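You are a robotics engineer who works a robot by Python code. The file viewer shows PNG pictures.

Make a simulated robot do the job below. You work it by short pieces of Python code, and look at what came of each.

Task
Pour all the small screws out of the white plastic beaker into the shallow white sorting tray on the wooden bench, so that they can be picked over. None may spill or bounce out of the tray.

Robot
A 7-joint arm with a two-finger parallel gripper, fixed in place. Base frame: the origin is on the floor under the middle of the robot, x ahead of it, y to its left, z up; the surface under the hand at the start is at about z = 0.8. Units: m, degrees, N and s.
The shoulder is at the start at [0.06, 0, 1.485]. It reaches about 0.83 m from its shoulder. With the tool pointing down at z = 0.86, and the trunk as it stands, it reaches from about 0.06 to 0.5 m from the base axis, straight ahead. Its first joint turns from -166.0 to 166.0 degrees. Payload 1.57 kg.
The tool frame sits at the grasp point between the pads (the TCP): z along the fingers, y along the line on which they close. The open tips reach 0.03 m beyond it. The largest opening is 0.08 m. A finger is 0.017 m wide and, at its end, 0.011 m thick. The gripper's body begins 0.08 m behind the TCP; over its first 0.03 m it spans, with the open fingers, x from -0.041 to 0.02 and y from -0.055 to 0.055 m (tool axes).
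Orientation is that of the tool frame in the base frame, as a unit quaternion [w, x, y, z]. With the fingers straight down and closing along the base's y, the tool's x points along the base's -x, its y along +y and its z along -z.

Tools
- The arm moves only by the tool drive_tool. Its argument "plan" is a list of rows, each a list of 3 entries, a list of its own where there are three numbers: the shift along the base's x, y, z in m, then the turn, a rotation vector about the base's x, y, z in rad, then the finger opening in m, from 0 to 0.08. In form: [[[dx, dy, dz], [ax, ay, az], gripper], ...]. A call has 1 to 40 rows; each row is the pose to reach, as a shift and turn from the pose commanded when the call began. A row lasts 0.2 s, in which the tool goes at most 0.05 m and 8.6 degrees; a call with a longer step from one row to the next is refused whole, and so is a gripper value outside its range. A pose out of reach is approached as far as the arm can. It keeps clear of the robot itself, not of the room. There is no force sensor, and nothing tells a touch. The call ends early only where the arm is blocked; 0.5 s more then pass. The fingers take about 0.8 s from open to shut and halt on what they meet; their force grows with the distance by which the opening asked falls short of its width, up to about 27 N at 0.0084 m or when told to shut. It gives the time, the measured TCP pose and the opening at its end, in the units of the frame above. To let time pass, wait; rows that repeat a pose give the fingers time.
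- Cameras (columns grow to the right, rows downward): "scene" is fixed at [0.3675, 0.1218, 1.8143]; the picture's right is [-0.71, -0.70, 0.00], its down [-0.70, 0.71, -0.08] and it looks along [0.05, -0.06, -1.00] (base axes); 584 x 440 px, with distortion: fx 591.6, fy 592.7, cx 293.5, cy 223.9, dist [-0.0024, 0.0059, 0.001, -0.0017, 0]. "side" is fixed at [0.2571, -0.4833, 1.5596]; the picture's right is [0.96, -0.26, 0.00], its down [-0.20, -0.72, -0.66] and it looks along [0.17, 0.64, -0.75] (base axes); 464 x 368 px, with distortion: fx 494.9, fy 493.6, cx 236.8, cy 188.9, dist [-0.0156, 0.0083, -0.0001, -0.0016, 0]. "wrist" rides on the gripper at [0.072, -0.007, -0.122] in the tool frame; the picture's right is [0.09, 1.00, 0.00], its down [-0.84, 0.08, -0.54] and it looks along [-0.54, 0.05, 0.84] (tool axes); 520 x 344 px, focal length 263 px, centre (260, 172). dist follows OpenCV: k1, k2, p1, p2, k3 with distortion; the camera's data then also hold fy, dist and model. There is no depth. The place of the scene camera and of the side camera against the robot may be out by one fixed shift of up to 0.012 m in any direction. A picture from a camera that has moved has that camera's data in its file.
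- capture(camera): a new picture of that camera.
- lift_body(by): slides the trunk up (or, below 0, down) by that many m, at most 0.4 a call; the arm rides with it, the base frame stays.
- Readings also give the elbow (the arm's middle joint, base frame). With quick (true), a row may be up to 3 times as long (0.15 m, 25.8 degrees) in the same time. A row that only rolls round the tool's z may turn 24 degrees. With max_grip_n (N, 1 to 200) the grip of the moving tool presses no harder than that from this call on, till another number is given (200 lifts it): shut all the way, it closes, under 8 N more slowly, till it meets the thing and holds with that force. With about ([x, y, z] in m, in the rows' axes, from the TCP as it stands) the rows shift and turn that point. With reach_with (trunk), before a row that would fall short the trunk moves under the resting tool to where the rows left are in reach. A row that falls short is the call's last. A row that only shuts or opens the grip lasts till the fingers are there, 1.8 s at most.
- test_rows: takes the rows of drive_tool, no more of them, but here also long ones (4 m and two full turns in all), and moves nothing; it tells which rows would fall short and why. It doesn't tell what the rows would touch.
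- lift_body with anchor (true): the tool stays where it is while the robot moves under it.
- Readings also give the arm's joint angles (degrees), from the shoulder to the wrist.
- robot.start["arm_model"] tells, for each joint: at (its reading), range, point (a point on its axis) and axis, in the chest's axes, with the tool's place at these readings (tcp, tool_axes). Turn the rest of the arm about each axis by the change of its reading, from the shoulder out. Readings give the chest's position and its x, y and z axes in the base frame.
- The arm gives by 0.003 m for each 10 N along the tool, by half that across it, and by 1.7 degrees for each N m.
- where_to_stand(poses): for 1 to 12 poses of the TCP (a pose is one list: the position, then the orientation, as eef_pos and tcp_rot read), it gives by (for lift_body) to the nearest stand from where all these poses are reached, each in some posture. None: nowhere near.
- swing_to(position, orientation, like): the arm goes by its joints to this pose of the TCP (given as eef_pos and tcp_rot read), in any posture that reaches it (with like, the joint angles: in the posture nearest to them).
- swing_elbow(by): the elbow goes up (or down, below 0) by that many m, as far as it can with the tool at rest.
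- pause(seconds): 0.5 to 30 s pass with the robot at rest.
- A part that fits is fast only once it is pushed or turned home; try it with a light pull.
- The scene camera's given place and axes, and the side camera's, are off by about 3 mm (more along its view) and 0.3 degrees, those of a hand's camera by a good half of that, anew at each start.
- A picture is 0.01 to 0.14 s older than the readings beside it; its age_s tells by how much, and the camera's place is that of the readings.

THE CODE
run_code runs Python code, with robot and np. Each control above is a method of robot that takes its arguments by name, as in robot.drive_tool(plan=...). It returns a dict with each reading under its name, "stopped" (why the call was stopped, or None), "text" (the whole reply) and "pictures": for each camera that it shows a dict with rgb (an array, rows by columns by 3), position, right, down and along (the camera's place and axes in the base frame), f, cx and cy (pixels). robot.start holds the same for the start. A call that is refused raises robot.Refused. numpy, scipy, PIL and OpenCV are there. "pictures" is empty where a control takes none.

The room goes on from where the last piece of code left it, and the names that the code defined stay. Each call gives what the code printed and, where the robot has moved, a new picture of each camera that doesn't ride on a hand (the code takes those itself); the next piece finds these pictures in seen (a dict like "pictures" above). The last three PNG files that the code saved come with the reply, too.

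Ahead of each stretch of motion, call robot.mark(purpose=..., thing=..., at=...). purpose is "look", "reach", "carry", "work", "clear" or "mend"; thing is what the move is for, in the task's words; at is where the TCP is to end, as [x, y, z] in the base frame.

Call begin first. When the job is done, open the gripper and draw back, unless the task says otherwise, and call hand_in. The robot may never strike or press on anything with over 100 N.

Request:
begin()

```text
The code runs in /workdir/runs/start0.
t: 0.0
eef_pos: [0.4899, 0.0719, 1.1043]
tcp_rot: [0.0, 0.001, 1.0, 0.0]
finger_gap: 0.0799
joint angles: [7.1, 26.0, -22.0, 91.2, 10.5, -115.2, 17.4]
elbow: [0.218, -0.0081, 1.2296]
trunk travel left (down, up): [-0.86, 0.13]
chest position: [-0.0001, 0.0009, 1.4863]
chest axes: [[1.0, 0.0, 0.0], [0.0, 1.0, 0.0], [0.0, 0.0, 1.0]]
at 0 s; pictures: scene, side
```

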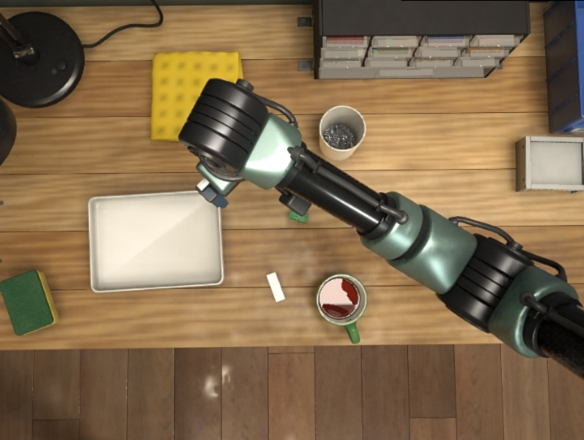

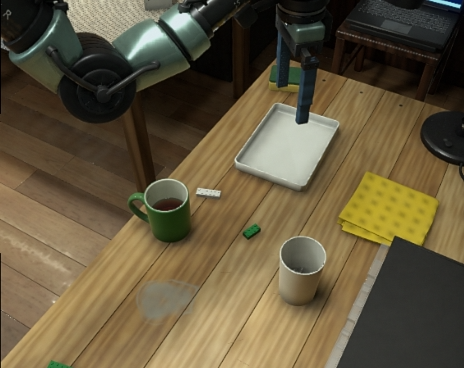

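```python
import cv2, json
from PIL import Image
print({k:v for k,v in robot.start.items() if k not in('pictures',)})
P0=robot.start['pictures']
for k,v in P0.items():
    print(k,{a:b for a,b in v.items() if a!='rgb'})
w=robot.capture(camera='wrist')
print(w['text'])
W0=w['pictures']['wrist']
print({a:b for a,b in W0.items() if a!='rgb'})
def save(img,name,s=2,box=None):
    if box: img=img[box[1]:box[3],box[0]:box[2]]
    Image.fromarray(cv2.resize(img,None,fx=s,fy=s,interpolation=cv2.INTER_CUBIC)).save(name)
save(P0['scene']['rgb'],'a.png',2)
save(P0['side']['rgb'],'b.png',2.5)
save(W0['rgb'],'c.png',2)
```

```text
{'stopped': None, 'text': 't: 0.0\neef_pos: [0.4899, 0.0719, 1.1043]\ntcp_rot: [0.0, 0.001, 1.0, 0.0]\nfinger_gap: 0.0799\njoint angles: [7.1, 26.0, -22.0, 91.2, 10.5, -115.2, 17.4]\nelbow: [0.218, -0.0081, 1.2296]\ntrunk travel left (down, up): [-0.86, 0.13]\nchest position: [-0.0001, 0.0009, 1.4863]\nchest axes: [[1.0, 0.0, 0.0], [0.0, 1.0, 0.0], [0.0, 0.0, 1.0]]', 't': 0.0, 'eef_pos': [0.4899, 0.0719, 1.1043], 'tcp_rot': [0.0, 0.001, 1.0, 0.0], 'finger_gap': 0.0799, 'joint angles': [7.1, 26.0, -22.0, 91.2, 10.5, -115.2, 17.4], 'elbow': [0.218, -0.0081, 1.2296], 'trunk travel left (down, up)': [-0.86, 0.13], 'chest position': [-0.0001, 0.0009, 1.4863], 'chest axes': [[1.0, 0.0, 0.0], [0.0, 1.0, 0.0], [0.0, 0.0, 1.0]], 'arm_model': {'at': [7.05, 26.04, -21.99, 91.16, 10.46, -115.17, 17.38], 'range': [[-164.0, 164.0], [-66.0, 124.0], [-147.0, 147.0], [2.0, 147.0], [-164.0, 164.0], [-115.0, 115.0], [-172.0, 172.0]], 'point': [[0.06, 0.0, 0.09], [0.06, 0.0, 0.0], [0.0992, -0.0048, -0.0809], [0.2171, -0.008, -0.2572], [0.3137, 0.0165, -0.2433], [0.4899, 0.0716, -0.1566], [0.4899, 0.0716, -0.2266]], 'axis': [[0.0, 0.0, -1.0], [-0.1227, -0.9924, 0.0], [0.4357,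 -0.0539, -0.8985], [0.2201, -0.9615, 0.1644], [0.8637, 0.2704, 0.4253], [0.2987, -0.9543, 0.0001], [0.0, -0.0001, -1.0]], 'slides': [False, False, False, False, False, False, False], 'tcp': [0.4899, 0.0716, -0.3816], 'tool_axes': [[-1.0, 0.0, 0.0], [0.0, 1.0, -0.0001], [0.0, -0.0001, -1.0]]}}
scene {'position': array([0.3675, 0.1218, 1.8143]), 'right': array([-0.7147, -0.6994,  0.    ]), 'down': array([-0.6973,  0.7126, -0.0776]), 'along': array([ 0.0543, -0.0555, -0.997 ]), 'f': 591.6, 'cx': 293.5, 'cy': 223.9, 'fy': 592.7, 'dist': array([-0.0024,  0.0059,  0.001 , -0.0017,  0.    ]), 'model': 'radial', 'age_s': 0.071}
wrist {'position': array([0.4173, 0.0645, 1.2263]), 'right': array([-9.130e-02,  9.958e-01, -5.000e-04]), 'down': array([0.8369, 0.077 , 0.5419]), 'along': array([ 0.5397,  0.0491, -0.8405]), 'f': 262.6, 'cx': 260.0, 'cy': 172.0, 'age_s': 0.049}
side {'position': array([ 0.2571, -0.4833,  1.5596]), 'right': array([ 0.965 , -0.2621,  0.    ]), 'down': array([-0.1968, -0.7245, -0.6606]), 'along': array([ 0.1732,  0.6375, -0.7508]), 'f': 494.9, 'cx': 236.8, 'cy': 188.9, 'fy': 493.6, 'dist': array([-0.0156,  0.0083, -0.0001, -0.0016,  0.    ]), 'model': 'radial', 'age_s': 0.104}
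taken
{'position': array([0.4173, 0.0645, 1.2263]), 'right': array([-9.130e-02,  9.958e-01, -5.000e-04]), 'down': array([0.8369, 0.077 , 0.5419]), 'along': array([ 0.5397,  0.0491, -0.8405]), 'f': 262.6, 'cx': 260.0, 'cy': 172.0, 'age_s': 0.049}
at 0 s; pictures: a.png, b.png, c.png
```

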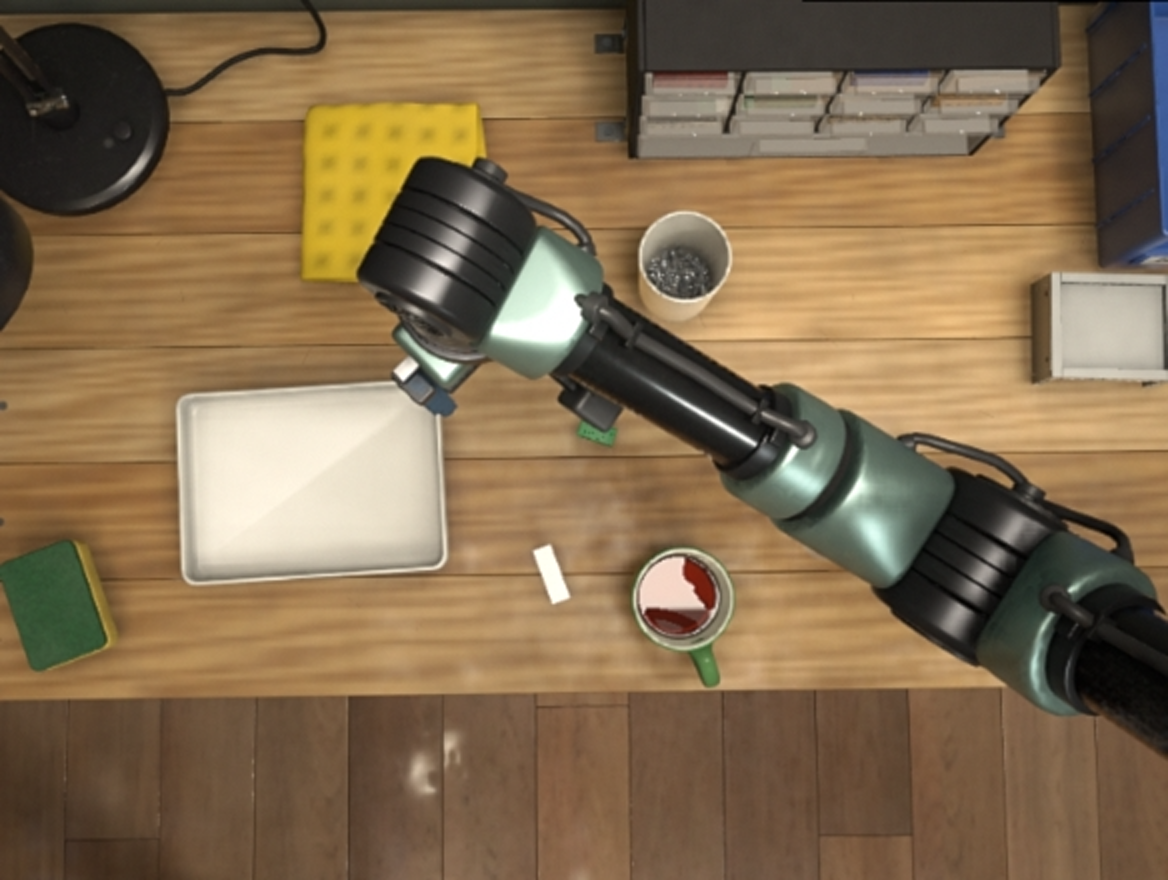

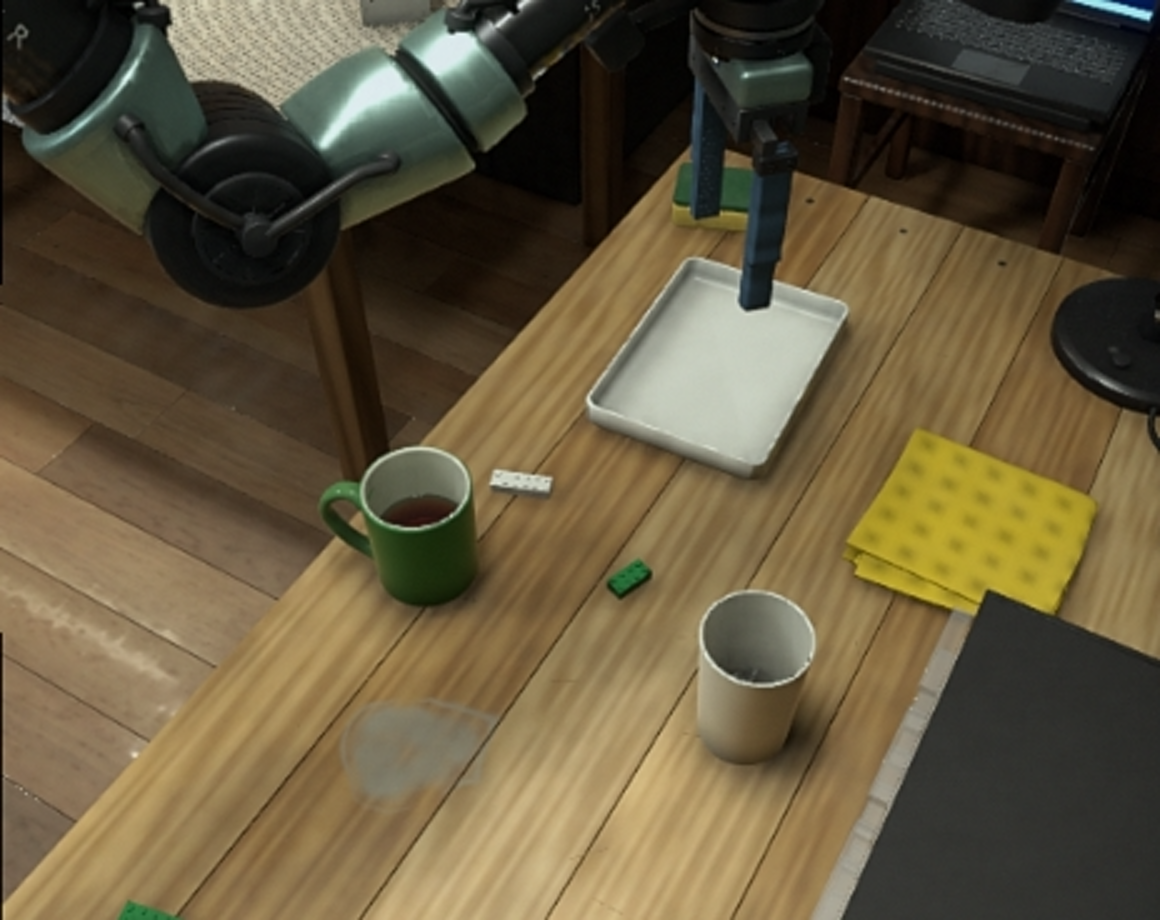

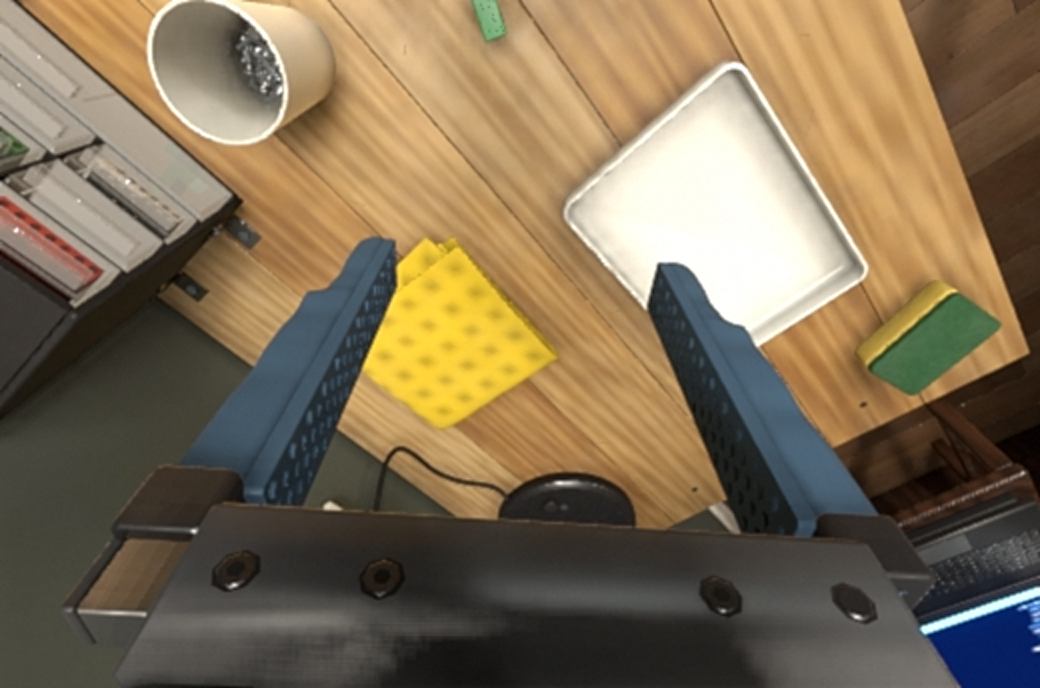

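```python
save(P0['scene']['rgb'],'a.png',10,(300,90,390,180))
save(P0['side']['rgb'],'b.png',10,(260,225,350,315))
save(W0['rgb'],'c.png',8,(60,0,180,90))
```

```text
at 0 s; pictures: a.png, b.png, c.png
```

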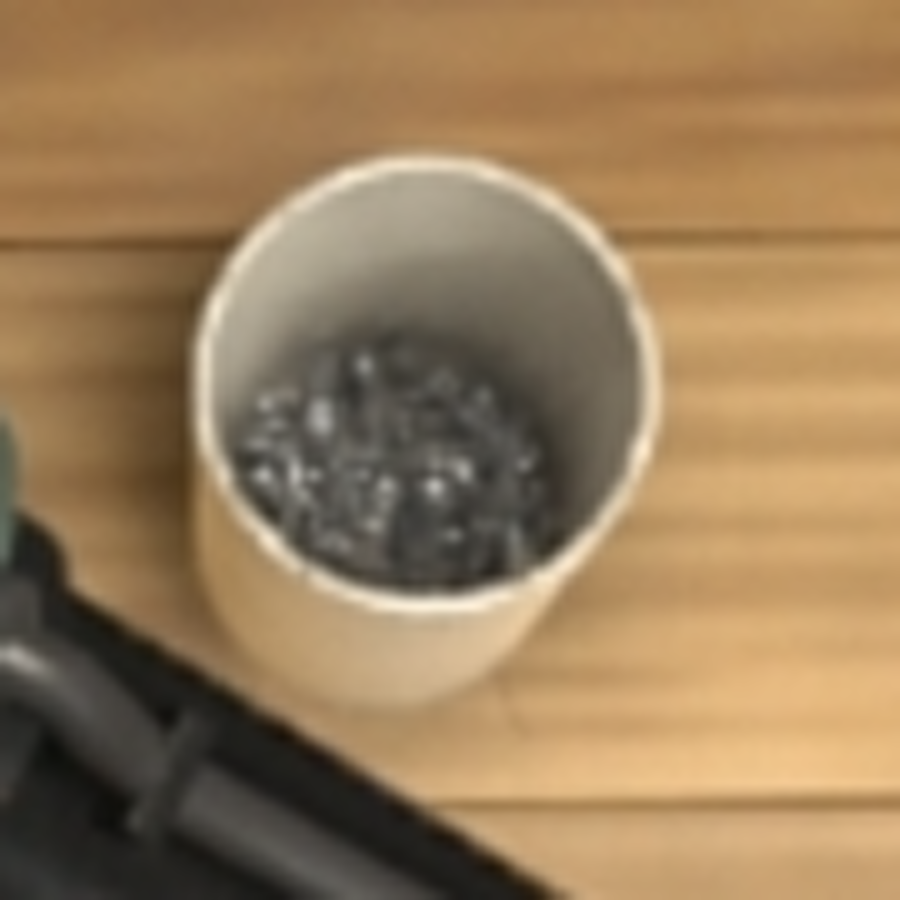

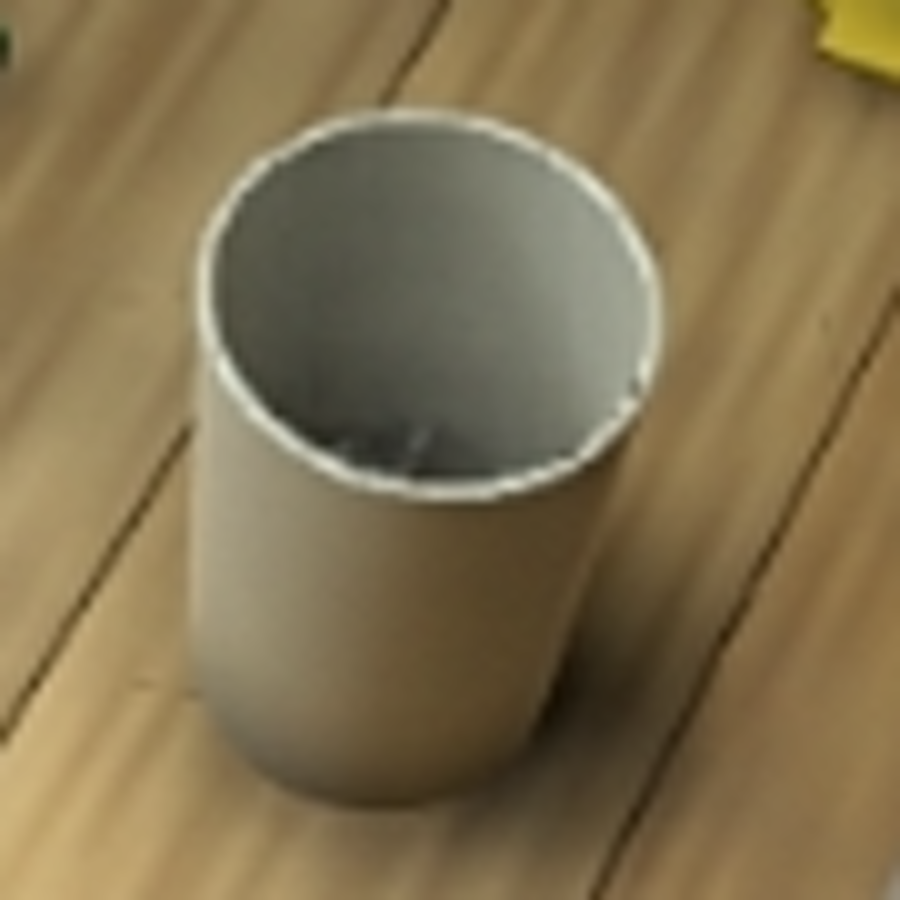

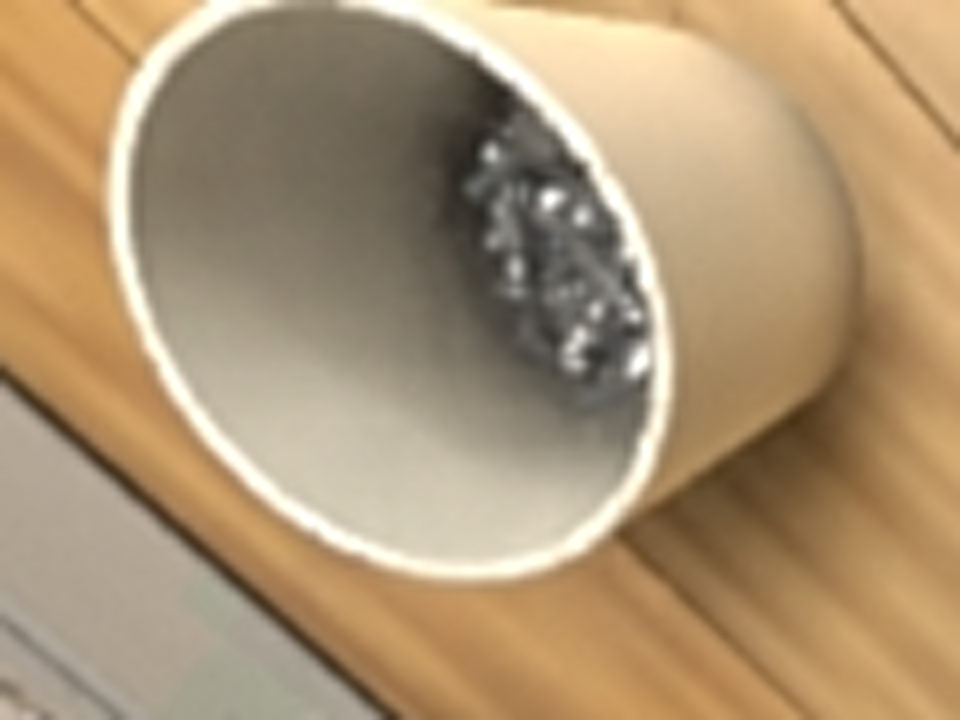

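```python
from scipy.optimize import least_squares
from scipy.spatial.transform import Rotation as R
def KD(c):
    return np.array([[c['f'],0,c['cx']],[0,c.get('fy',c['f']),c['cy']],[0,0,1.]]), np.array(c.get('dist',np.zeros(5)),float)
def RM(c): return np.array([c['right'],c['down'],c['along']],float)
def proj(c,P):
    P=np.atleast_2d(np.array(P,float)); K,D=KD(c)
    Q=(P-c['position'])@RM(c).T
    return cv2.projectPoints(Q,np.zeros(3),np.zeros(3),K,D)[0].reshape(-1,2)
def ray(c,uv):
    K,D=KD(c)
    n=cv2.undistortPoints(np.array(uv,float).reshape(-1,1,2),K,D).reshape(-1,2)
    d=np.c_[n,np.ones(len(n))]@RM(c)
    return d/np.linalg.norm(d,axis=1)[:,None]
def onz(c,uv,z):
    d=ray(c,uv); t=(z-c['position'][2])/d[:,2]
    return c['position']+d*t[:,None]
def tri(obs):
    A=np.zeros((3,3));b=np.zeros(3)
    for c,uv in obs:
        d=ray(c,[uv])[0];M=np.eye(3)-np.outer(d,d);A+=M;b+=M@c['position']
    p=np.linalg.solve(A,b)
    return p,[np.round(proj(c,p)[0]-uv,1) for c,uv in obs]
S,D_=P0['scene'],P0['side']
def crop2px(pts,s,box): return (np.array(pts,float)+.5)/s-.5+np.array(box[:2])
rs=crop2px([(428,162),(203,385),(652,385),(428,603),(268,225),(590,225),(270,545),(585,545)],10,(300,90))
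rd=crop2px([(410,117),(205,285),(655,320),(450,490),(270,162),(570,165),(280,432),(600,440)],10,(260,225))
rw=crop2px([(120,190),(665,370),(470,572),(240,462),(530,95),(160,60),(600,530),(620,210)],8,(60,0))
for z in (.89,.90,.91,.92):
    print(z)
    for c,p in ((S,rs),(D_,rd),(W0,rw)):
        Q=onz(c,p,z)[:,:2]
        f=least_squares(lambda x:np.linalg.norm(Q-x[:2],axis=1)-x[2],[*Q.mean(0),.03])
        print('  ',f.x.round(4),np.abs(f.fun).max().round(4))
save(P0['scene']['rgb'],'a.png',7,(80,180,235,300))
save(P0['side']['rgb'],'b.png',8,(225,95,350,200))
save(W0['rgb'],'c.png',6,(270,20,445,185))
```

```text
0.89
   [ 0.4693 -0.0932  0.0359] 0.0005
   [ 0.4771 -0.0789  0.0362] 0.0003
   [ 0.4664 -0.1047  0.037 ] 0.0005
0.9
   [ 0.4682 -0.0909  0.0355] 0.0005
   [ 0.4739 -0.0849  0.0357] 0.0003
   [ 0.465  -0.0996  0.0359] 0.0005
0.91
   [ 0.4671 -0.0886  0.0351] 0.0005
   [ 0.4706 -0.0909  0.0351] 0.0003
   [ 0.4635 -0.0946  0.0348] 0.0005
0.92
   [ 0.466  -0.0862  0.0347] 0.0005
   [ 0.4673 -0.097   0.0346] 0.0003
   [ 0.462  -0.0896  0.0337] 0.0005
at 0 s; pictures: a.png, b.png, c.png
```

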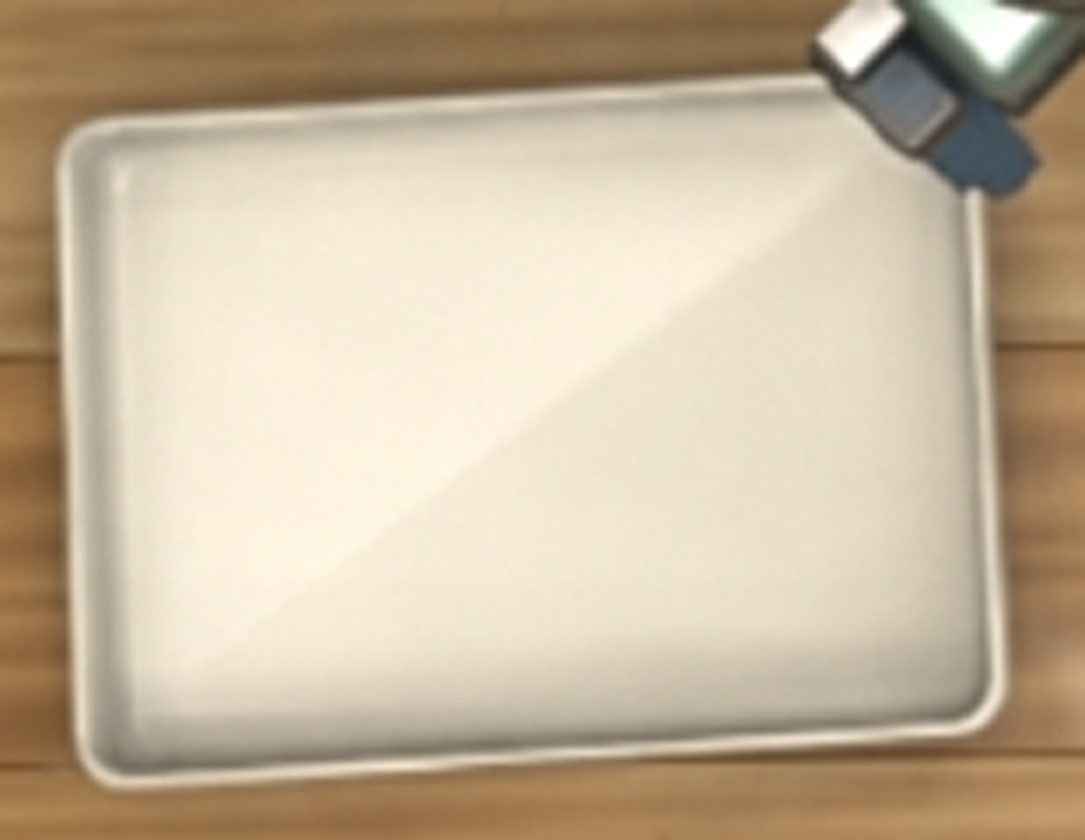

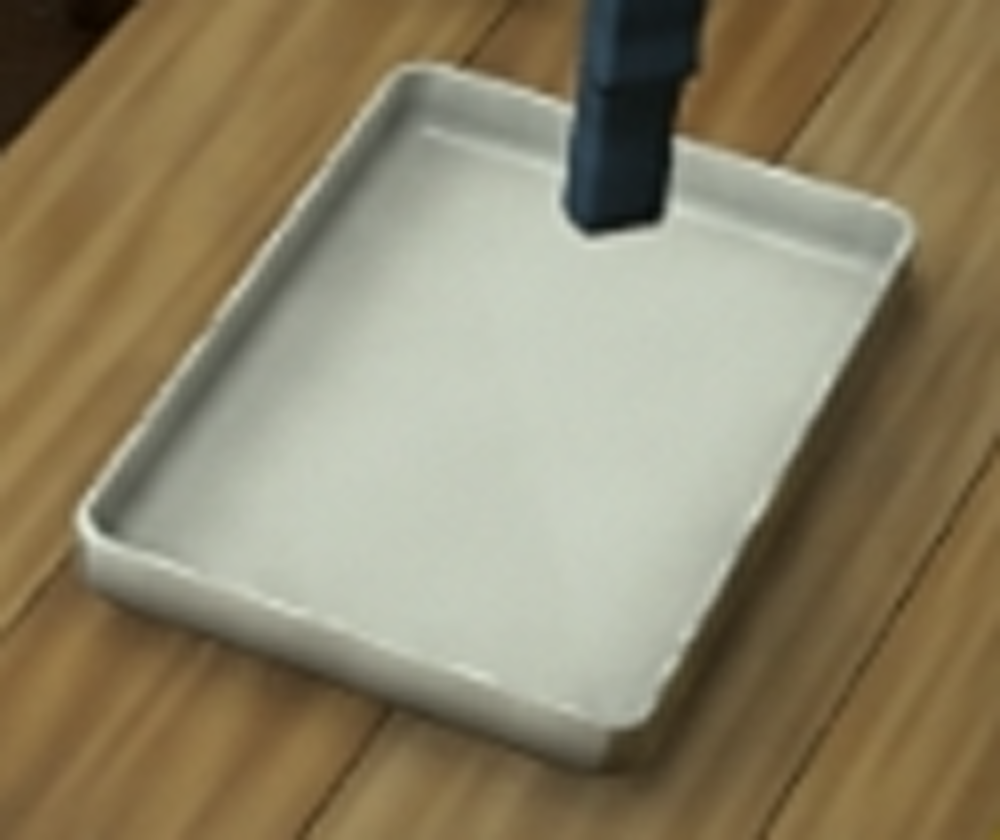

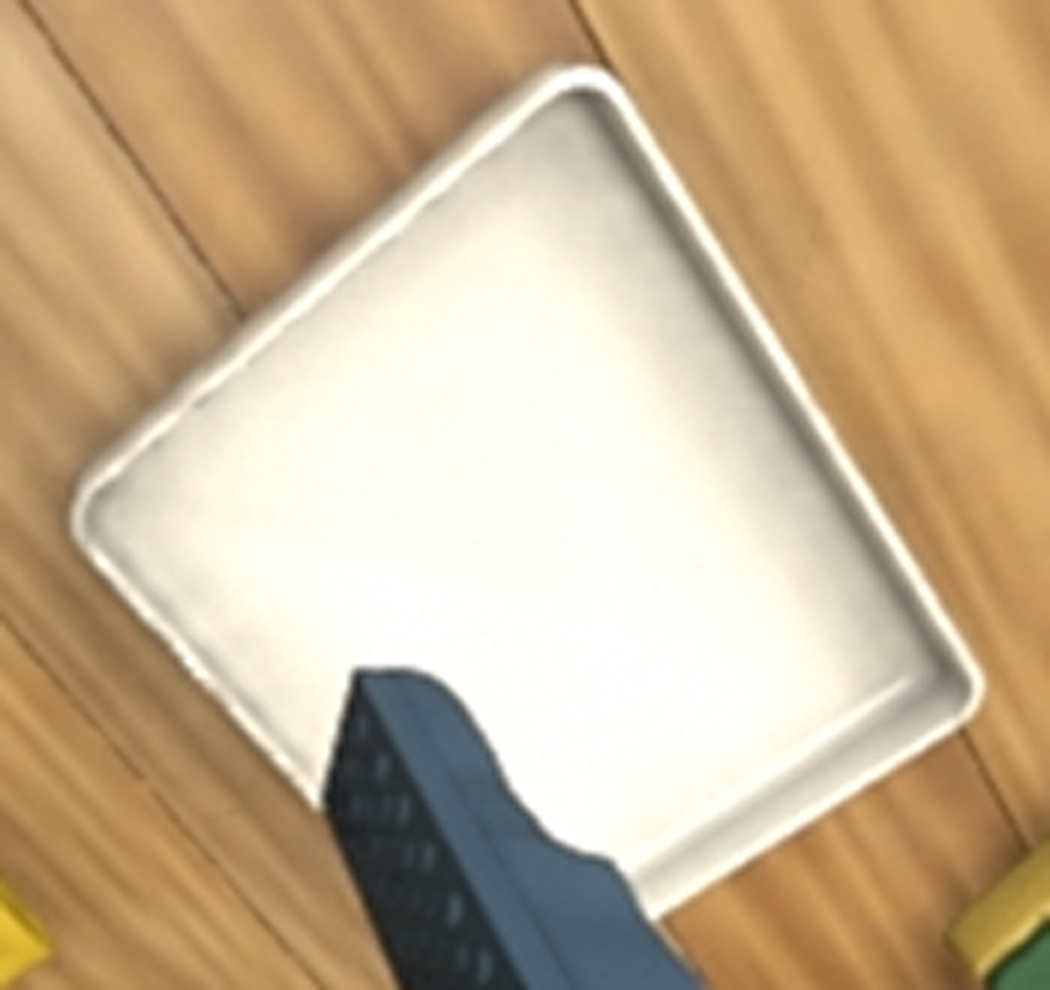

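```python
ts=crop2px([(78,135),(92,770),(988,712)],7,(80,180))  # far-back, far-front, near-front
td=crop2px([(905,218),(410,66),(85,522),(630,722)],8,(225,95))
tw=crop2px([(978,695),(590,72),(78,520)],6,(270,20))
print(tri([(S,ts[0]),(D_,td[0])]))
print(tri([(S,ts[1]),(D_,td[1]),(W0,tw[0])]))
print(tri([(S,ts[2]),(D_,td[2]),(W0,tw[1])]))
print(tri([(D_,td[3]),(W0,tw[2])]))
# nails
print('nail',tri([(S,(1.2,202.5)),(D_,(1002/2.5-.3,263/2.5-.3))]))
print('nail',tri([(S,(1.2,202.5)),(D_,(903/2.5-.3,231/2.5-.3))]))
print('nail',tri([(W0,(863/2-.25,404/2-.25)),(D_,(810/2.5-.3,201/2.5-.3))]))
print('nail',tri([(W0,(695/2-.25,489/2-.25)),(D_,(1002/2.5-.3,263/2.5-.3))]))
print('white lego',tri([(S,(551/2-.25,574/2-.25)),(D_,(521/2.5-.3,479/2.5-.3))]))
print('mug rim',tri([(S,(683/2-.25,598/2-.25)),(D_,(416/2.5-.3,488/2.5-.3))]))
print('cloth',tri([(S,(306/2-.25,279/2-.25)),(D_,(918/2.5-.3,431/2.5-.3)),(W0,(556/2,356/2))]))
print('cab top corner',tri([(S,(643/2,68/2)),(D_,(987/2.5,591/2.5))]))
print('cab base',onz(S,[(635/2,158/2),(970/2,155/2)],.8))
print('lamp base',onz(S,[(65/2,118/2)],.82))
print('table edge',onz(S,[(0,700/2),(1000/2,688/2)],.8))
print('sponge',onz(S,[(58/2,605/2)],.82))
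print('lamp head',[onz(S,[(33/2,260/2)],z) for z in (1.0,1.1,1.2,1.3)])
print('box',onz(S,[(1035/2,285/2),(1035/2,383/2)],.8))
```

```text
(array([0.69587627, 0.27422073, 0.82618545]), [array([-0.5, -0.9]), array([-0.8,  0.2])])
(array([0.5837217 , 0.37801322, 0.81884586]), [array([ 1. , -0.2]), array([-1. ,  1.6]), array([1.8, 2.9])])
(array([0.4404446 , 0.21612847, 0.82696614]), [array([ 1.7, -1.3]), array([-1.5,  0.8]), array([2.2, 3.5])])
(array([0.55141536, 0.11104405, 0.83073697]), [array([-1.6,  0.5]), array([-0.5,  2.2])])
nail (array([0.88113118, 0.3888533 , 0.74104374]), [array([-10.9, -24.8]), array([-19.6,   1.6])])
nail (array([0.81063052, 0.390081  , 0.79989602]), [array([-0.7, -1.2]), array([-0.9,  0.2])])
nail (array([0.73701241, 0.45479499, 0.80035144]), [array([0.6, 2.2]), array([-1.2,  1.5])])
nail (array([0.88032677, 0.31555004, 0.79899234]), [array([0.6, 1.8]), array([-1. ,  1.6])])
white lego (array([0.37138256, 0.16311443, 0.80911674]), [array([-0.5, -0.8]), array([-0.7,  0.1])])
mug rim (array([0.28496734, 0.10152156, 0.89366831]), [array([-0.4, -0.6]), array([-0.6,  0. ])])
cloth (array([0.70062323, 0.12805502, 0.80652875]), [array([ 0.3, -2.1]), array([-2. ,  1.2]), array([1.4, 1.5])])
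cab top corner (array([ 0.5759999 , -0.14713072,  0.99392784]), [array([-0.8, -1.8]), array([-1.9,  0.3])])
cab base [[ 0.57062024 -0.14614214  0.8       ]
 [ 0.36230743 -0.35430825  0.8       ]]
lamp base [[0.94150978 0.17705498 0.82      ]]
table edge [[ 0.62769178  0.56375978  0.8       ]
 [ 0.03003012 -0.03408665  0.8       ]]
sponge [[0.6447914  0.46794957 0.82      ]]
lamp head [array([[0.78000245, 0.25278423, 1.        ]]), array([[0.72934514, 0.23669873, 1.1       ]]), array([[0.67868784, 0.22061323, 1.2       ]]), array([[0.62803053, 0.20452773, 1.3       ]])]
box [[ 0.24312355 -0.30924291  0.8       ]
 [ 0.18497349 -0.24606521  0.8       ]]
at 0 s; pictures: none, as the robot has not moved
```

```python
AM=robot.start['arm_model']
def fk(q,chest):
    Rm=np.eye(3);t=np.zeros(3);pts=[];axs=[]
    for i in range(7):
        p=np.array(AM['point'][i]);a=np.array(AM['axis'][i]);a=a/np.linalg.norm(a)
        pts.append(Rm@p+t+chest);axs.append(Rm@a)
        Ri=R.from_rotvec(a*np.radians(q[i]-AM['at'][i])).as_matrix()
        t=Rm@(p-Ri@p)+t;Rm=Rm@Ri
    return Rm@np.array(AM['tcp'])+t+chest, Rm@np.array(AM['tool_axes']).T, np.array(pts),np.array(axs)
def q2R(q): return R.from_quat([q[1],q[2],q[3],q[0]])
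def R2q(r):
    x=r.as_quat();return [float(x[3]),*map(float,x[:3])]
Rdown=q2R([0,0,1,0])
def Rz(a): return R.from_euler('z',a,degrees=True)
def Ry(a): return R.from_euler('y',a,degrees=True)
def toolR(head,alpha): return Rz(head)*Ry(-(90-alpha))*Rdown
print(toolR(0,30).as_matrix().round(2))
def overlay(c,curves,s,box,name):
    img=cv2.resize(c['rgb'][box[1]:box[3],box[0]:box[2]],None,fx=s,fy=s,interpolation=cv2.INTER_CUBIC).copy()
    for cur in curves:
        uv=(proj(c,cur)-box[:2]+.5)*s-.5
        cv2.polylines(img,[np.round(uv).astype(np.int32)],False,(255,0,0),1)
    Image.fromarray(img).save(name)
th=np.linspace(0,2*np.pi,60)
def circ(x,y,z,r): return np.c_[x+r*np.cos(th),y+r*np.sin(th),z+0*th]
overlay(S,[circ(.467,-.0882,.912,.0362),circ(.467,-.0882,.8,.029)],8,(300,90,390,180),'a.png')
overlay(D_,[circ(.470,-.092,.912,.0362),circ(.470,-.092,.8,.029)],8,(260,225,350,315),'b.png')
g=(np.clip(D_['rgb'][0:130,330:464]/255.,0,1)**.45*255).astype(np.uint8)
save(g,'c.png',6)
r0=q2R(robot.start['tcp_rot']);p0=np.array(robot.start['eef_pos'])
t=robot.test_rows(plan=[[list(np.array([.39,-.085,1.03])-p0),list((toolR(-8,30)*r0.inv()).as_rotvec()),.08]])
print(t)
```

```text
[[-0.5   0.    0.87]
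 [ 0.    1.    0.  ]
 [-0.87  0.   -0.5 ]]
{'stopped': None, 'text': 'every row is in reach', 'every row is in reach': '', 'pictures': {}}
at 0 s; pictures: scene, side, a.png, b.png, c.png
```

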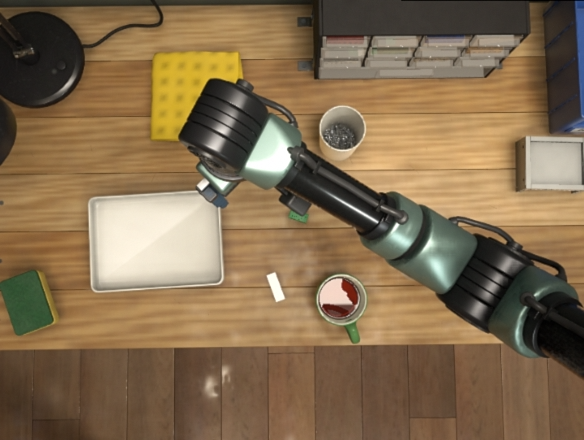

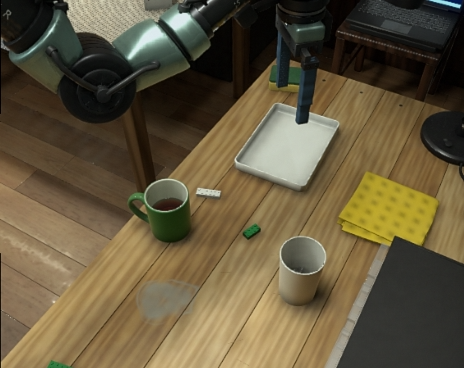

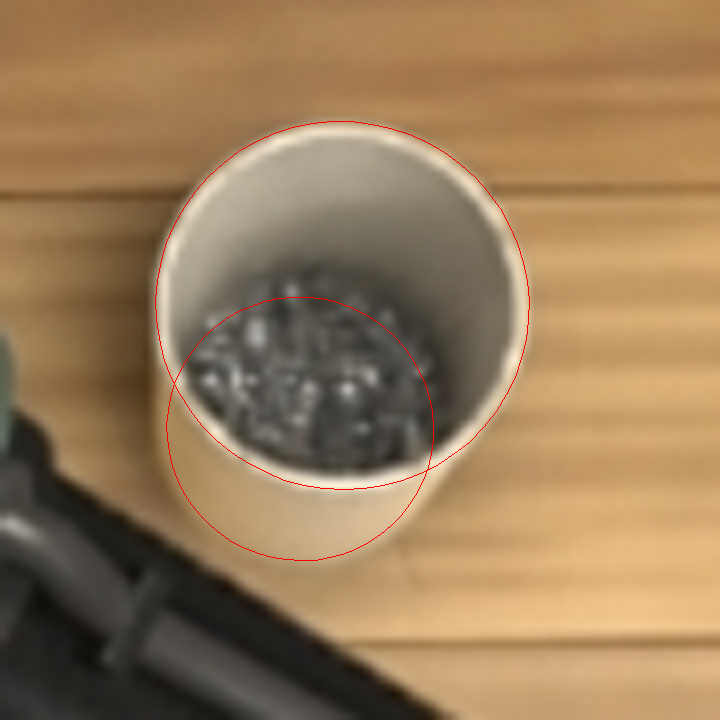

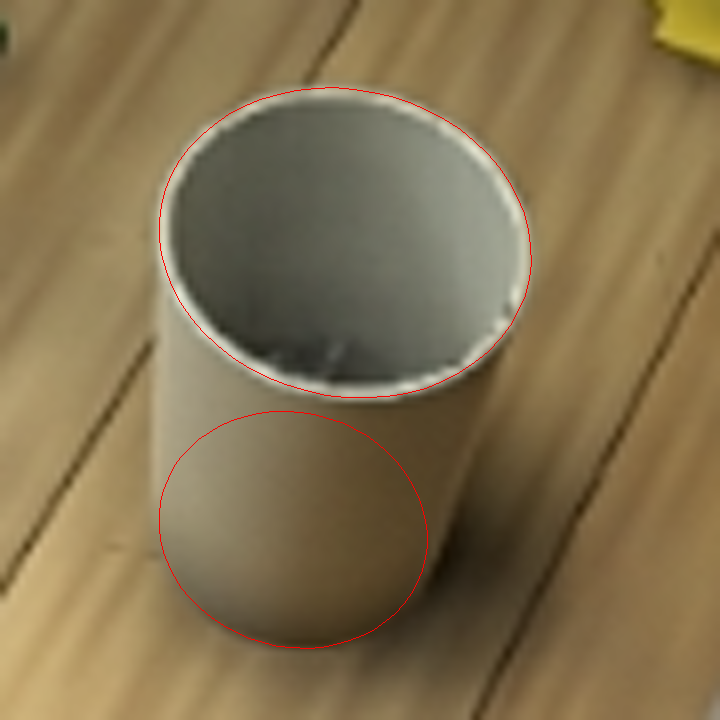

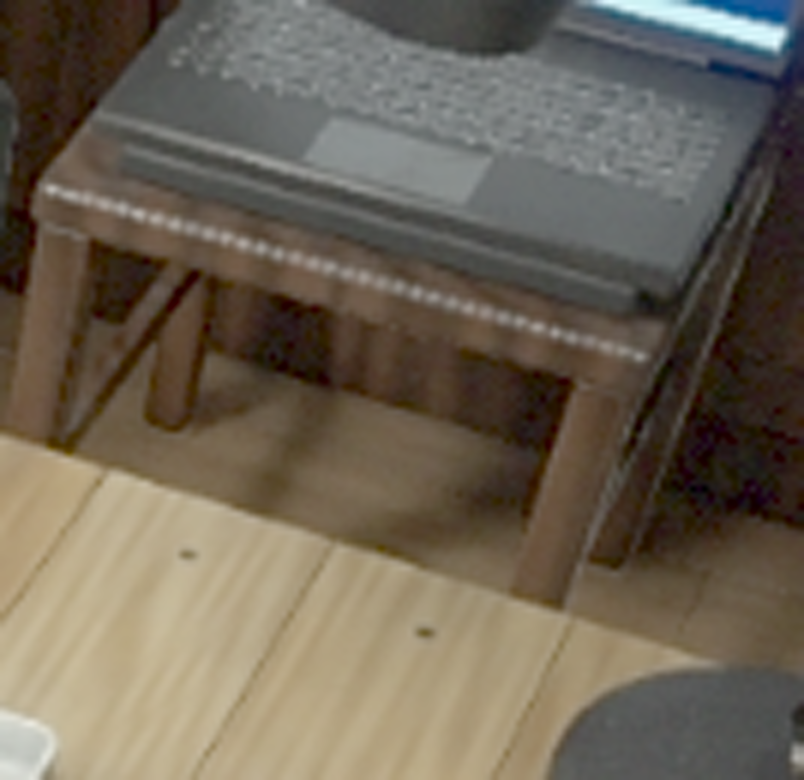

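```python
print('lamp',tri([(S,(0,130)),(D_,(405,0))]))
RNG=np.array(AM['range'])
def ikstep(q,chest,p,Rt,it=30,w=None):
    q=np.array(q,float)
    for _ in range(it):
        x,Rm,pts,axs=fk(q,chest)
        e=np.r_[p-x,(Rt*R.from_matrix(Rm).inv()).as_rotvec()*.3]
        if np.linalg.norm(e)<1e-5:break
        J=np.vstack([np.cross(axs,x-pts).T,axs.T*.3])
        dq=J.T@np.linalg.solve(J@J.T+1e-5*np.eye(6),e)
        dq*=min(1,.1/np.abs(dq).max())
        q=np.clip(q+np.degrees(dq),RNG[:,0],RNG[:,1])
    return q,np.linalg.norm(e)
def interp(a,b,n):
    (p0,r0),(p1,r1)=a,b;rv=(r1*r0.inv()).as_rotvec()
    return [(p0+(p1-p0)*s,R.from_rotvec(rv*s)*r0) for s in np.linspace(0,1,n+1)[1:]]
H=.112;RT=.0362;RB=.0305
CUP=np.array([.4655,-.0915,.8])
def hd(a): return np.array([np.cos(np.radians(a)),np.sin(np.radians(a)),0])
Z=np.array([0,0,1.])
def mkgrasp(head,alpha,hg=.046,short=.012):
    Rg=toolR(head,alpha); pg=CUP+Z*hg-short*Rg.apply(Z); return pg,Rg
def pourpose(G,head,d,beta,tilt,lip):
    pg,Rg=G
    n=np.cross(Z,hd(d))
    Rc=R.from_rotvec(n*np.radians(tilt))*Rz(d+90-beta-head)   # cup rotation from as-grasped
    liploc=Rz(-(d+90-beta-head)).apply(hd(d)*RT)+Z*H
    base=lip-Rc.apply(liploc)
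    return base+Rc.apply(pg-CUP),Rc*Rg
TC=np.array([.567,.2445,.8]);U=np.array([.664,.747,0]);V=np.array([.747,-.664,0])
def sim(head,alpha,d,beta,drop,verbose=True):
    G=mkgrasp(head,alpha)
    q=np.array(AM['at']);ch=np.array(robot.start['chest position'])
    pre=(G[0]-.075*G[1].apply(Z),G[1])
    keys=[(pre[0]+Z*drop,pre[1])]
    def run(a,b,n,lab):
        nonlocal q
        mx=0
        for p,r in interp(a,b,n):
            q2,e=ikstep(q,ch,p,r);mx=max(mx,np.abs(q2-q).max());q=q2
        x,Rm,pts,_=fk(q,ch)
        print(f'{lab:8s}',q.round(0),'err %.4f'%e,'step %.0f'%mx,'elb',pts[3].round(2),'wr',pts[5].round(2))
    run((p0,r0),keys[0],12,'pre hi');ch=ch-Z*drop
    run(pre,G,4,'grasp')
    up=(G[0]+Z*.09,G[1]);run(G,up,4,'up')
    mid=(np.array([.52,.2,.95]),G[1]);run(up,mid,10,'mid')
    cur=mid
    for tl,zl,n in((75,.87,12),(90,.84,3),(105,.825,3),(120,.82,3),(135,.83,3)):
        nx=pourpose(G,head,d,beta,tl,np.r_[TC[:2],zl]);run(cur,nx,n,str(tl));cur=nx
for args in[(-8,30,-90,55,.14),(-8,35,-90,55,.16),(-30,30,-90,55,.14),(-8,30,-70,55,.18)]:
    print(args);sim(*args)
```

```text
lamp (array([0.74868598, 0.2425399 , 1.12077562]), [array([ -6.4, -11.9]), array([-8.8,  2.5])])
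(-8, 30, -90, 55, 0.14)
pre hi   [ 13. -34.   4. 115.  22. -22. -23.] err 0.0000 step 10 elb [-0.08  0.03  1.22] wr [ 0.2  -0.05  1.14]
grasp    [ 13. -20.   3.  99.  21. -20. -23.] err 0.0000 step 4 elb [-0.01  0.02  1.05] wr [ 0.26 -0.06  0.96]
up       [ 18. -23.  -0. 118.  14. -36. -16.] err 0.0000 step 5 elb [-0.03  0.03  1.06] wr [ 0.26 -0.06  1.05]
mid      [ 28.  13. -79.  95. -41. -69.  68.] err 0.0000 step 17 elb [ 0.14 -0.01  1.06] wr [0.33 0.23 1.06]
75       [ -6.  31. -43.  68.  11. -57. 124.] err 0.0000 step 7 elb [0.23 0.04 1.1 ] wr [0.45 0.25 1.08]
90       [  1.  25. -41.  69.  24. -44. 114.] err 0.0000 step 6 elb [0.21 0.02 1.08] wr [0.45 0.19 1.04]
105      [  8.  21. -40.  67.  50. -35.  93.] err 0.0000 step 10 elb [0.19 0.   1.07] wr [0.45 0.14 1.01]
120      [ 10.  19. -36.  60.  84. -35.  64.] err 0.0000 step 12 elb [ 0.18 -0.    1.07] wr [0.45 0.1  0.97]
135      [  8.  20. -28.  51. 109. -45.  44.] err 0.0000 step 9 elb [ 0.19 -0.    1.07] wr [0.45 0.06 0.94]
(-8, 35, -90, 55, 0.16)
pre hi   [ 20. -33.   0. 122.  17. -36. -21.] err 0.0000 step 9 elb [-0.07  0.05  1.22] wr [ 0.21 -0.06  1.18]
grasp    [ 21. -20.  -3. 106.  15. -32. -20.] err 0.0000 step 4 elb [-0.01  0.03  1.03] wr [ 0.27 -0.06  0.98]
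up       [ 23. -20.  -4. 123.  11. -49. -14.] err 0.0000 step 5 elb [-0.01  0.03  1.03] wr [ 0.27 -0.06  1.07]
mid      [ 12.   9. -56.  99. -37. -72.  56.] err 0.0000 step 8 elb [0.13 0.01 1.03] wr [0.34 0.23 1.08]
75       [ -8.  28. -33.  72.  14. -59. 114.] err 0.0000 step 7 elb [0.22 0.04 1.07] wr [0.46 0.23 1.08]
90       [ -3.  22. -30.  72.  30. -47. 102.] err 0.0000 step 7 elb [0.2  0.02 1.06] wr [0.46 0.17 1.04]
105      [  2.  19. -28.  68.  56. -40.  82.] err 0.0000 step 10 elb [0.18 0.01 1.05] wr [0.46 0.13 1.  ]
120      [  3.  18. -23.  60.  86. -42.  58.] err 0.0000 step 10 elb [0.18 0.01 1.05] wr [0.46 0.09 0.95]
135      [  1.  20. -16.  49. 108. -52.  42.] err 0.0000 step 8 elb [0.19 0.01 1.06] wr [0.46 0.06 0.92]
(-30, 30, -90, 55, 0.14)
pre hi   [ 23. -32. -19. 112. -55. -32.  53.] err 0.0000 step 11 elb [-0.06  0.06  1.22] wr [0.23 0.04 1.14]
grasp    [ 25. -19. -18.  96. -52. -29.  55.] err 0.0000 step 4 elb [0.   0.04 1.05] wr [0.29 0.01 0.96]
up       [ 20. -21. -16. 116. -38. -43.  38.] err 0.0000 step 6 elb [-0.01  0.04  1.06] wr [0.29 0.01 1.05]
mid      [ -7.  23. -54.  78. -41. -91.  88.] err 0.0000 step 7 elb [0.19 0.04 1.08] wr [0.35 0.3  1.06]
75       [-14.  28. -29.  68.   7. -58. 119.] err 0.0000 step 5 elb [0.22 0.06 1.09] wr [0.45 0.25 1.08]
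90       [ -8.  22. -26.  69.  22. -46. 108.] err 0.0000 step 6 elb [0.19 0.03 1.08] wr [0.45 0.19 1.04]
105      [ -2.  19. -25.  67.  47. -38.  89.] err 0.0000 step 10 elb [0.18 0.02 1.07] wr [0.45 0.14 1.01]
120      [  0.  18. -21.  60.  79. -39.  63.] err 0.0000 step 11 elb [0.18 0.01 1.07] wr [0.45 0.1  0.97]
135      [ -0.  19. -14.  51. 103. -48.  45.] err 0.0000 step 9 elb [0.19 0.01 1.07] wr [0.45 0.06 0.94]
(-8, 30, -70, 55, 0.18)
pre hi   [ 16. -36.   3. 123.  21. -29. -22.] err 0.0000 step 9 elb [-0.08  0.04  1.22] wr [ 0.2  -0.05  1.18]
grasp    [ 17. -22.   0. 108.  18. -27. -21.] err 0.0000 step 4 elb [-0.02  0.03  1.02] wr [ 0.26 -0.06  0.96]
up       [ 20. -23.  -2. 125.  12. -44. -15.] err 0.0000 step 5 elb [-0.02  0.03  1.02] wr [ 0.26 -0.06  1.05]
mid      [ 18.   9. -64. 101. -41. -71.  58.] err 0.0000 step 9 elb [0.13 0.01 1.01] wr [0.33 0.23 1.06]
75       [ -1.  27. -39.  80.  24. -66.  95.] err 0.0000 step 7 elb [0.22 0.02 1.05] wr [0.46 0.21 1.08]
90       [  3.  25. -34.  75.  42. -60.  84.] err 0.0000 step 6 elb [0.21 0.01 1.04] wr [0.47 0.15 1.04]
105      [  5.  25. -29.  66.  62. -58.  71.] err 0.0000 step 7 elb [0.21 0.   1.05] wr [0.49 0.11 1.01]
120      [  5.  28. -24.  54.  82. -62.  57.] err 0.0000 step 7 elb [ 0.22 -0.    1.05] wr [0.51 0.07 0.97]
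135      [  3.  34. -17.  36.  98. -70.  46.] err 0.0000 step 7 elb [0.25 0.   1.07] wr [0.52 0.03 0.94]
at 0 s; pictures: none, as the robot has not moved
```

```python
def rowsfrom(cur,poses,g):
    p0,r0=cur
    gs=g if hasattr(g,'__len__') else [g]*len(poses)
    return [[[float(v) for v in p-p0],[float(v) for v in (r*r0.inv()).as_rotvec()],float(gg)] for (p,r),gg in zip(poses,gs)]
def fullpath(head,alpha,d,beta):
    G=mkgrasp(head,alpha)
    pre=(G[0]-.075*G[1].apply(Z),G[1])
    L=[pre,G,(G[0]+Z*.09,G[1]),(np.array([.52,.2,.95]),G[1])]
    for tl,zl in((45,.92),(75,.87),(90,.84),(105,.825),(120,.82),(135,.83),(145,.84)):
        L.append(pourpose(G,head,d,beta,tl,np.r_[TC[:2],zl]))
    return L
for args in[(-8,30,-90,55),(-8,33,-85,58),(-15,30,-80,55)]:
    L=fullpath(*args)
    print(args,robot.where_to_stand(poses=[[*map(float,p),*R2q(r)] for p,r in L])['text'])
    for drop in(.1,.15,.2):
        print(' ',drop,robot.test_rows(plan=rowsfrom((p0,r0),[(p+Z*drop,r) for p,r in L],.08))['text'])
```

```text
(-8, 30, -90, 55) by: -0.3
  0.1 would fall short: row 11 (row 11: joint 1 at its end (1 is at the shoulder); short by 0.008 m and 5.0 degrees; the last pose is in reach with the trunk moved by -0.1 m; with reach_with the robot looks for a place from which the rows are in reach)
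  0.15 every row is in reach
  0.2 every row is in reach
(-8, 33, -85, 58) by: -0.3
  0.1 would fall short: row 10, 11 (row 10: the arm is stretched; short by 0.012 m and 8.0 degrees; the last pose is in reach with the trunk moved by -0.15 m; with reach_with the robot looks for a place from which the rows are in reach)
  0.15 every row is in reach
  0.2 every row is in reach
(-15, 30, -80, 55) by: -0.3
  0.1 would fall short: row 10, 11 (row 10: the arm is stretched; short by 0.011 m and 7.0 degrees; the last pose is in reach with the trunk moved by -0.15 m; with reach_with the robot looks for a place from which the rows are in reach)
  0.15 every row is in reach
  0.2 every row is in reach
at 0 s; pictures: scene, side
```

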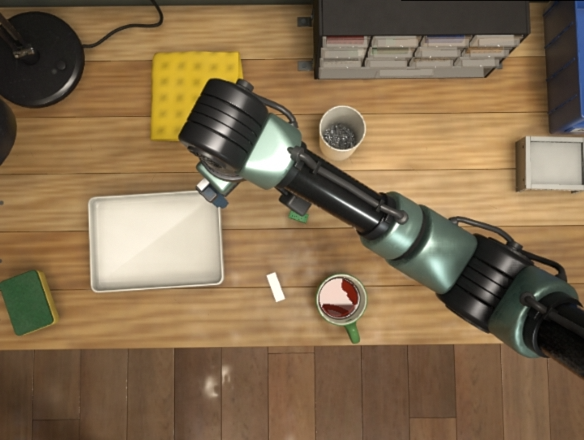

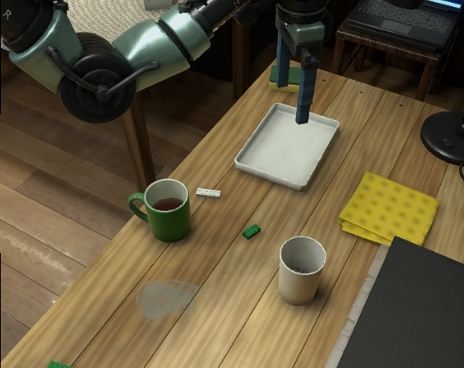

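```python
from scipy.spatial.transform import Slerp
from scipy.interpolate import CubicSpline
def ease(n): 
    s=np.linspace(0,1,n+1)[1:];return .5*s+.5*(s*s*(3-2*s))
def seg(a,b,n):
    (pa,ra),(pb,rb)=a,b;rv=(rb*ra.inv()).as_rotvec()
    return [(pa+(pb-pa)*s,R.from_rotvec(rv*s)*ra) for s in ease(n)]
CMD=(p0,r0)
def show(r):
    print(r['stopped'],'|',r['text'].replace('\n','; '))
def go(poses,g,**kw):
    global CMD,LAST
    r=robot.drive_tool(plan=rowsfrom(CMD,poses,g),**kw)
    LAST=r;CMD=poses[-1];show(r)
    print('err mm',((np.array(r['eef_pos'])-CMD[0])*1e3).round(1),'deg',np.degrees((q2R(r['tcp_rot'])*CMD[1].inv()).as_rotvec()).round(2))
    return r
HEAD,ALPHA=-8,30
G=mkgrasp(HEAD,ALPHA);PRE=(G[0]-.08*G[1].apply(Z),G[1]);DROP=.18
print(G[0],PRE[0])
robot.mark(purpose='reach',thing='white plastic beaker',at=[float(v) for v in G[0]])
r=go(seg(CMD,(PRE[0]+Z*DROP,PRE[1]),10),.08)
Wp=robot.capture(camera='wrist')['pictures']['wrist'];save(Wp['rgb'],'c.png',2)
print(fk(r['joint angles'],np.array(r['chest position']))[2].round(3))
```

```text
[ 0.45520883 -0.09005367  0.852     ] [ 0.38660105 -0.08041148  0.892     ]
None | t: 2.5; eef_pos: [0.3855, -0.0819, 1.0714]; tcp_rot: [0.497, 0.059, 0.865, -0.034]; finger_gap: 0.0799; joint angles: [15.0, -36.8, 3.7, 124.5, 20.5, -29.6, -21.2]; elbow: [-0.0904, 0.04, 1.2261]; joints allow a turn about the tool's z of: [280.0, -270.0]; trunk travel left (down, up): [-0.86, 0.13]; chest position: [-0.0001, 0.0009, 1.4863]; chest axes: [[1.0, 0.0, 0.0], [0.0, 1.0, 0.0], [0.0, 0.0, 1.0]]
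err mm [-1.1 -1.5 -0.6] deg [0.02 0.24 0.19]
[[ 6.000e-02  1.000e-03  1.576e+00]
 [ 6.000e-02  1.000e-03  1.486e+00]
 [ 8.000e-03  1.500e-02  1.414e+00]
 [-9.100e-02  3.900e-02  1.228e+00]
 [-1.000e-03  9.000e-03  1.194e+00]
 [ 1.930e-01 -5.400e-02  1.186e+00]
 [ 2.530e-01 -6.300e-02  1.151e+00]]
at 2 s; pictures: scene, side, c.png
```

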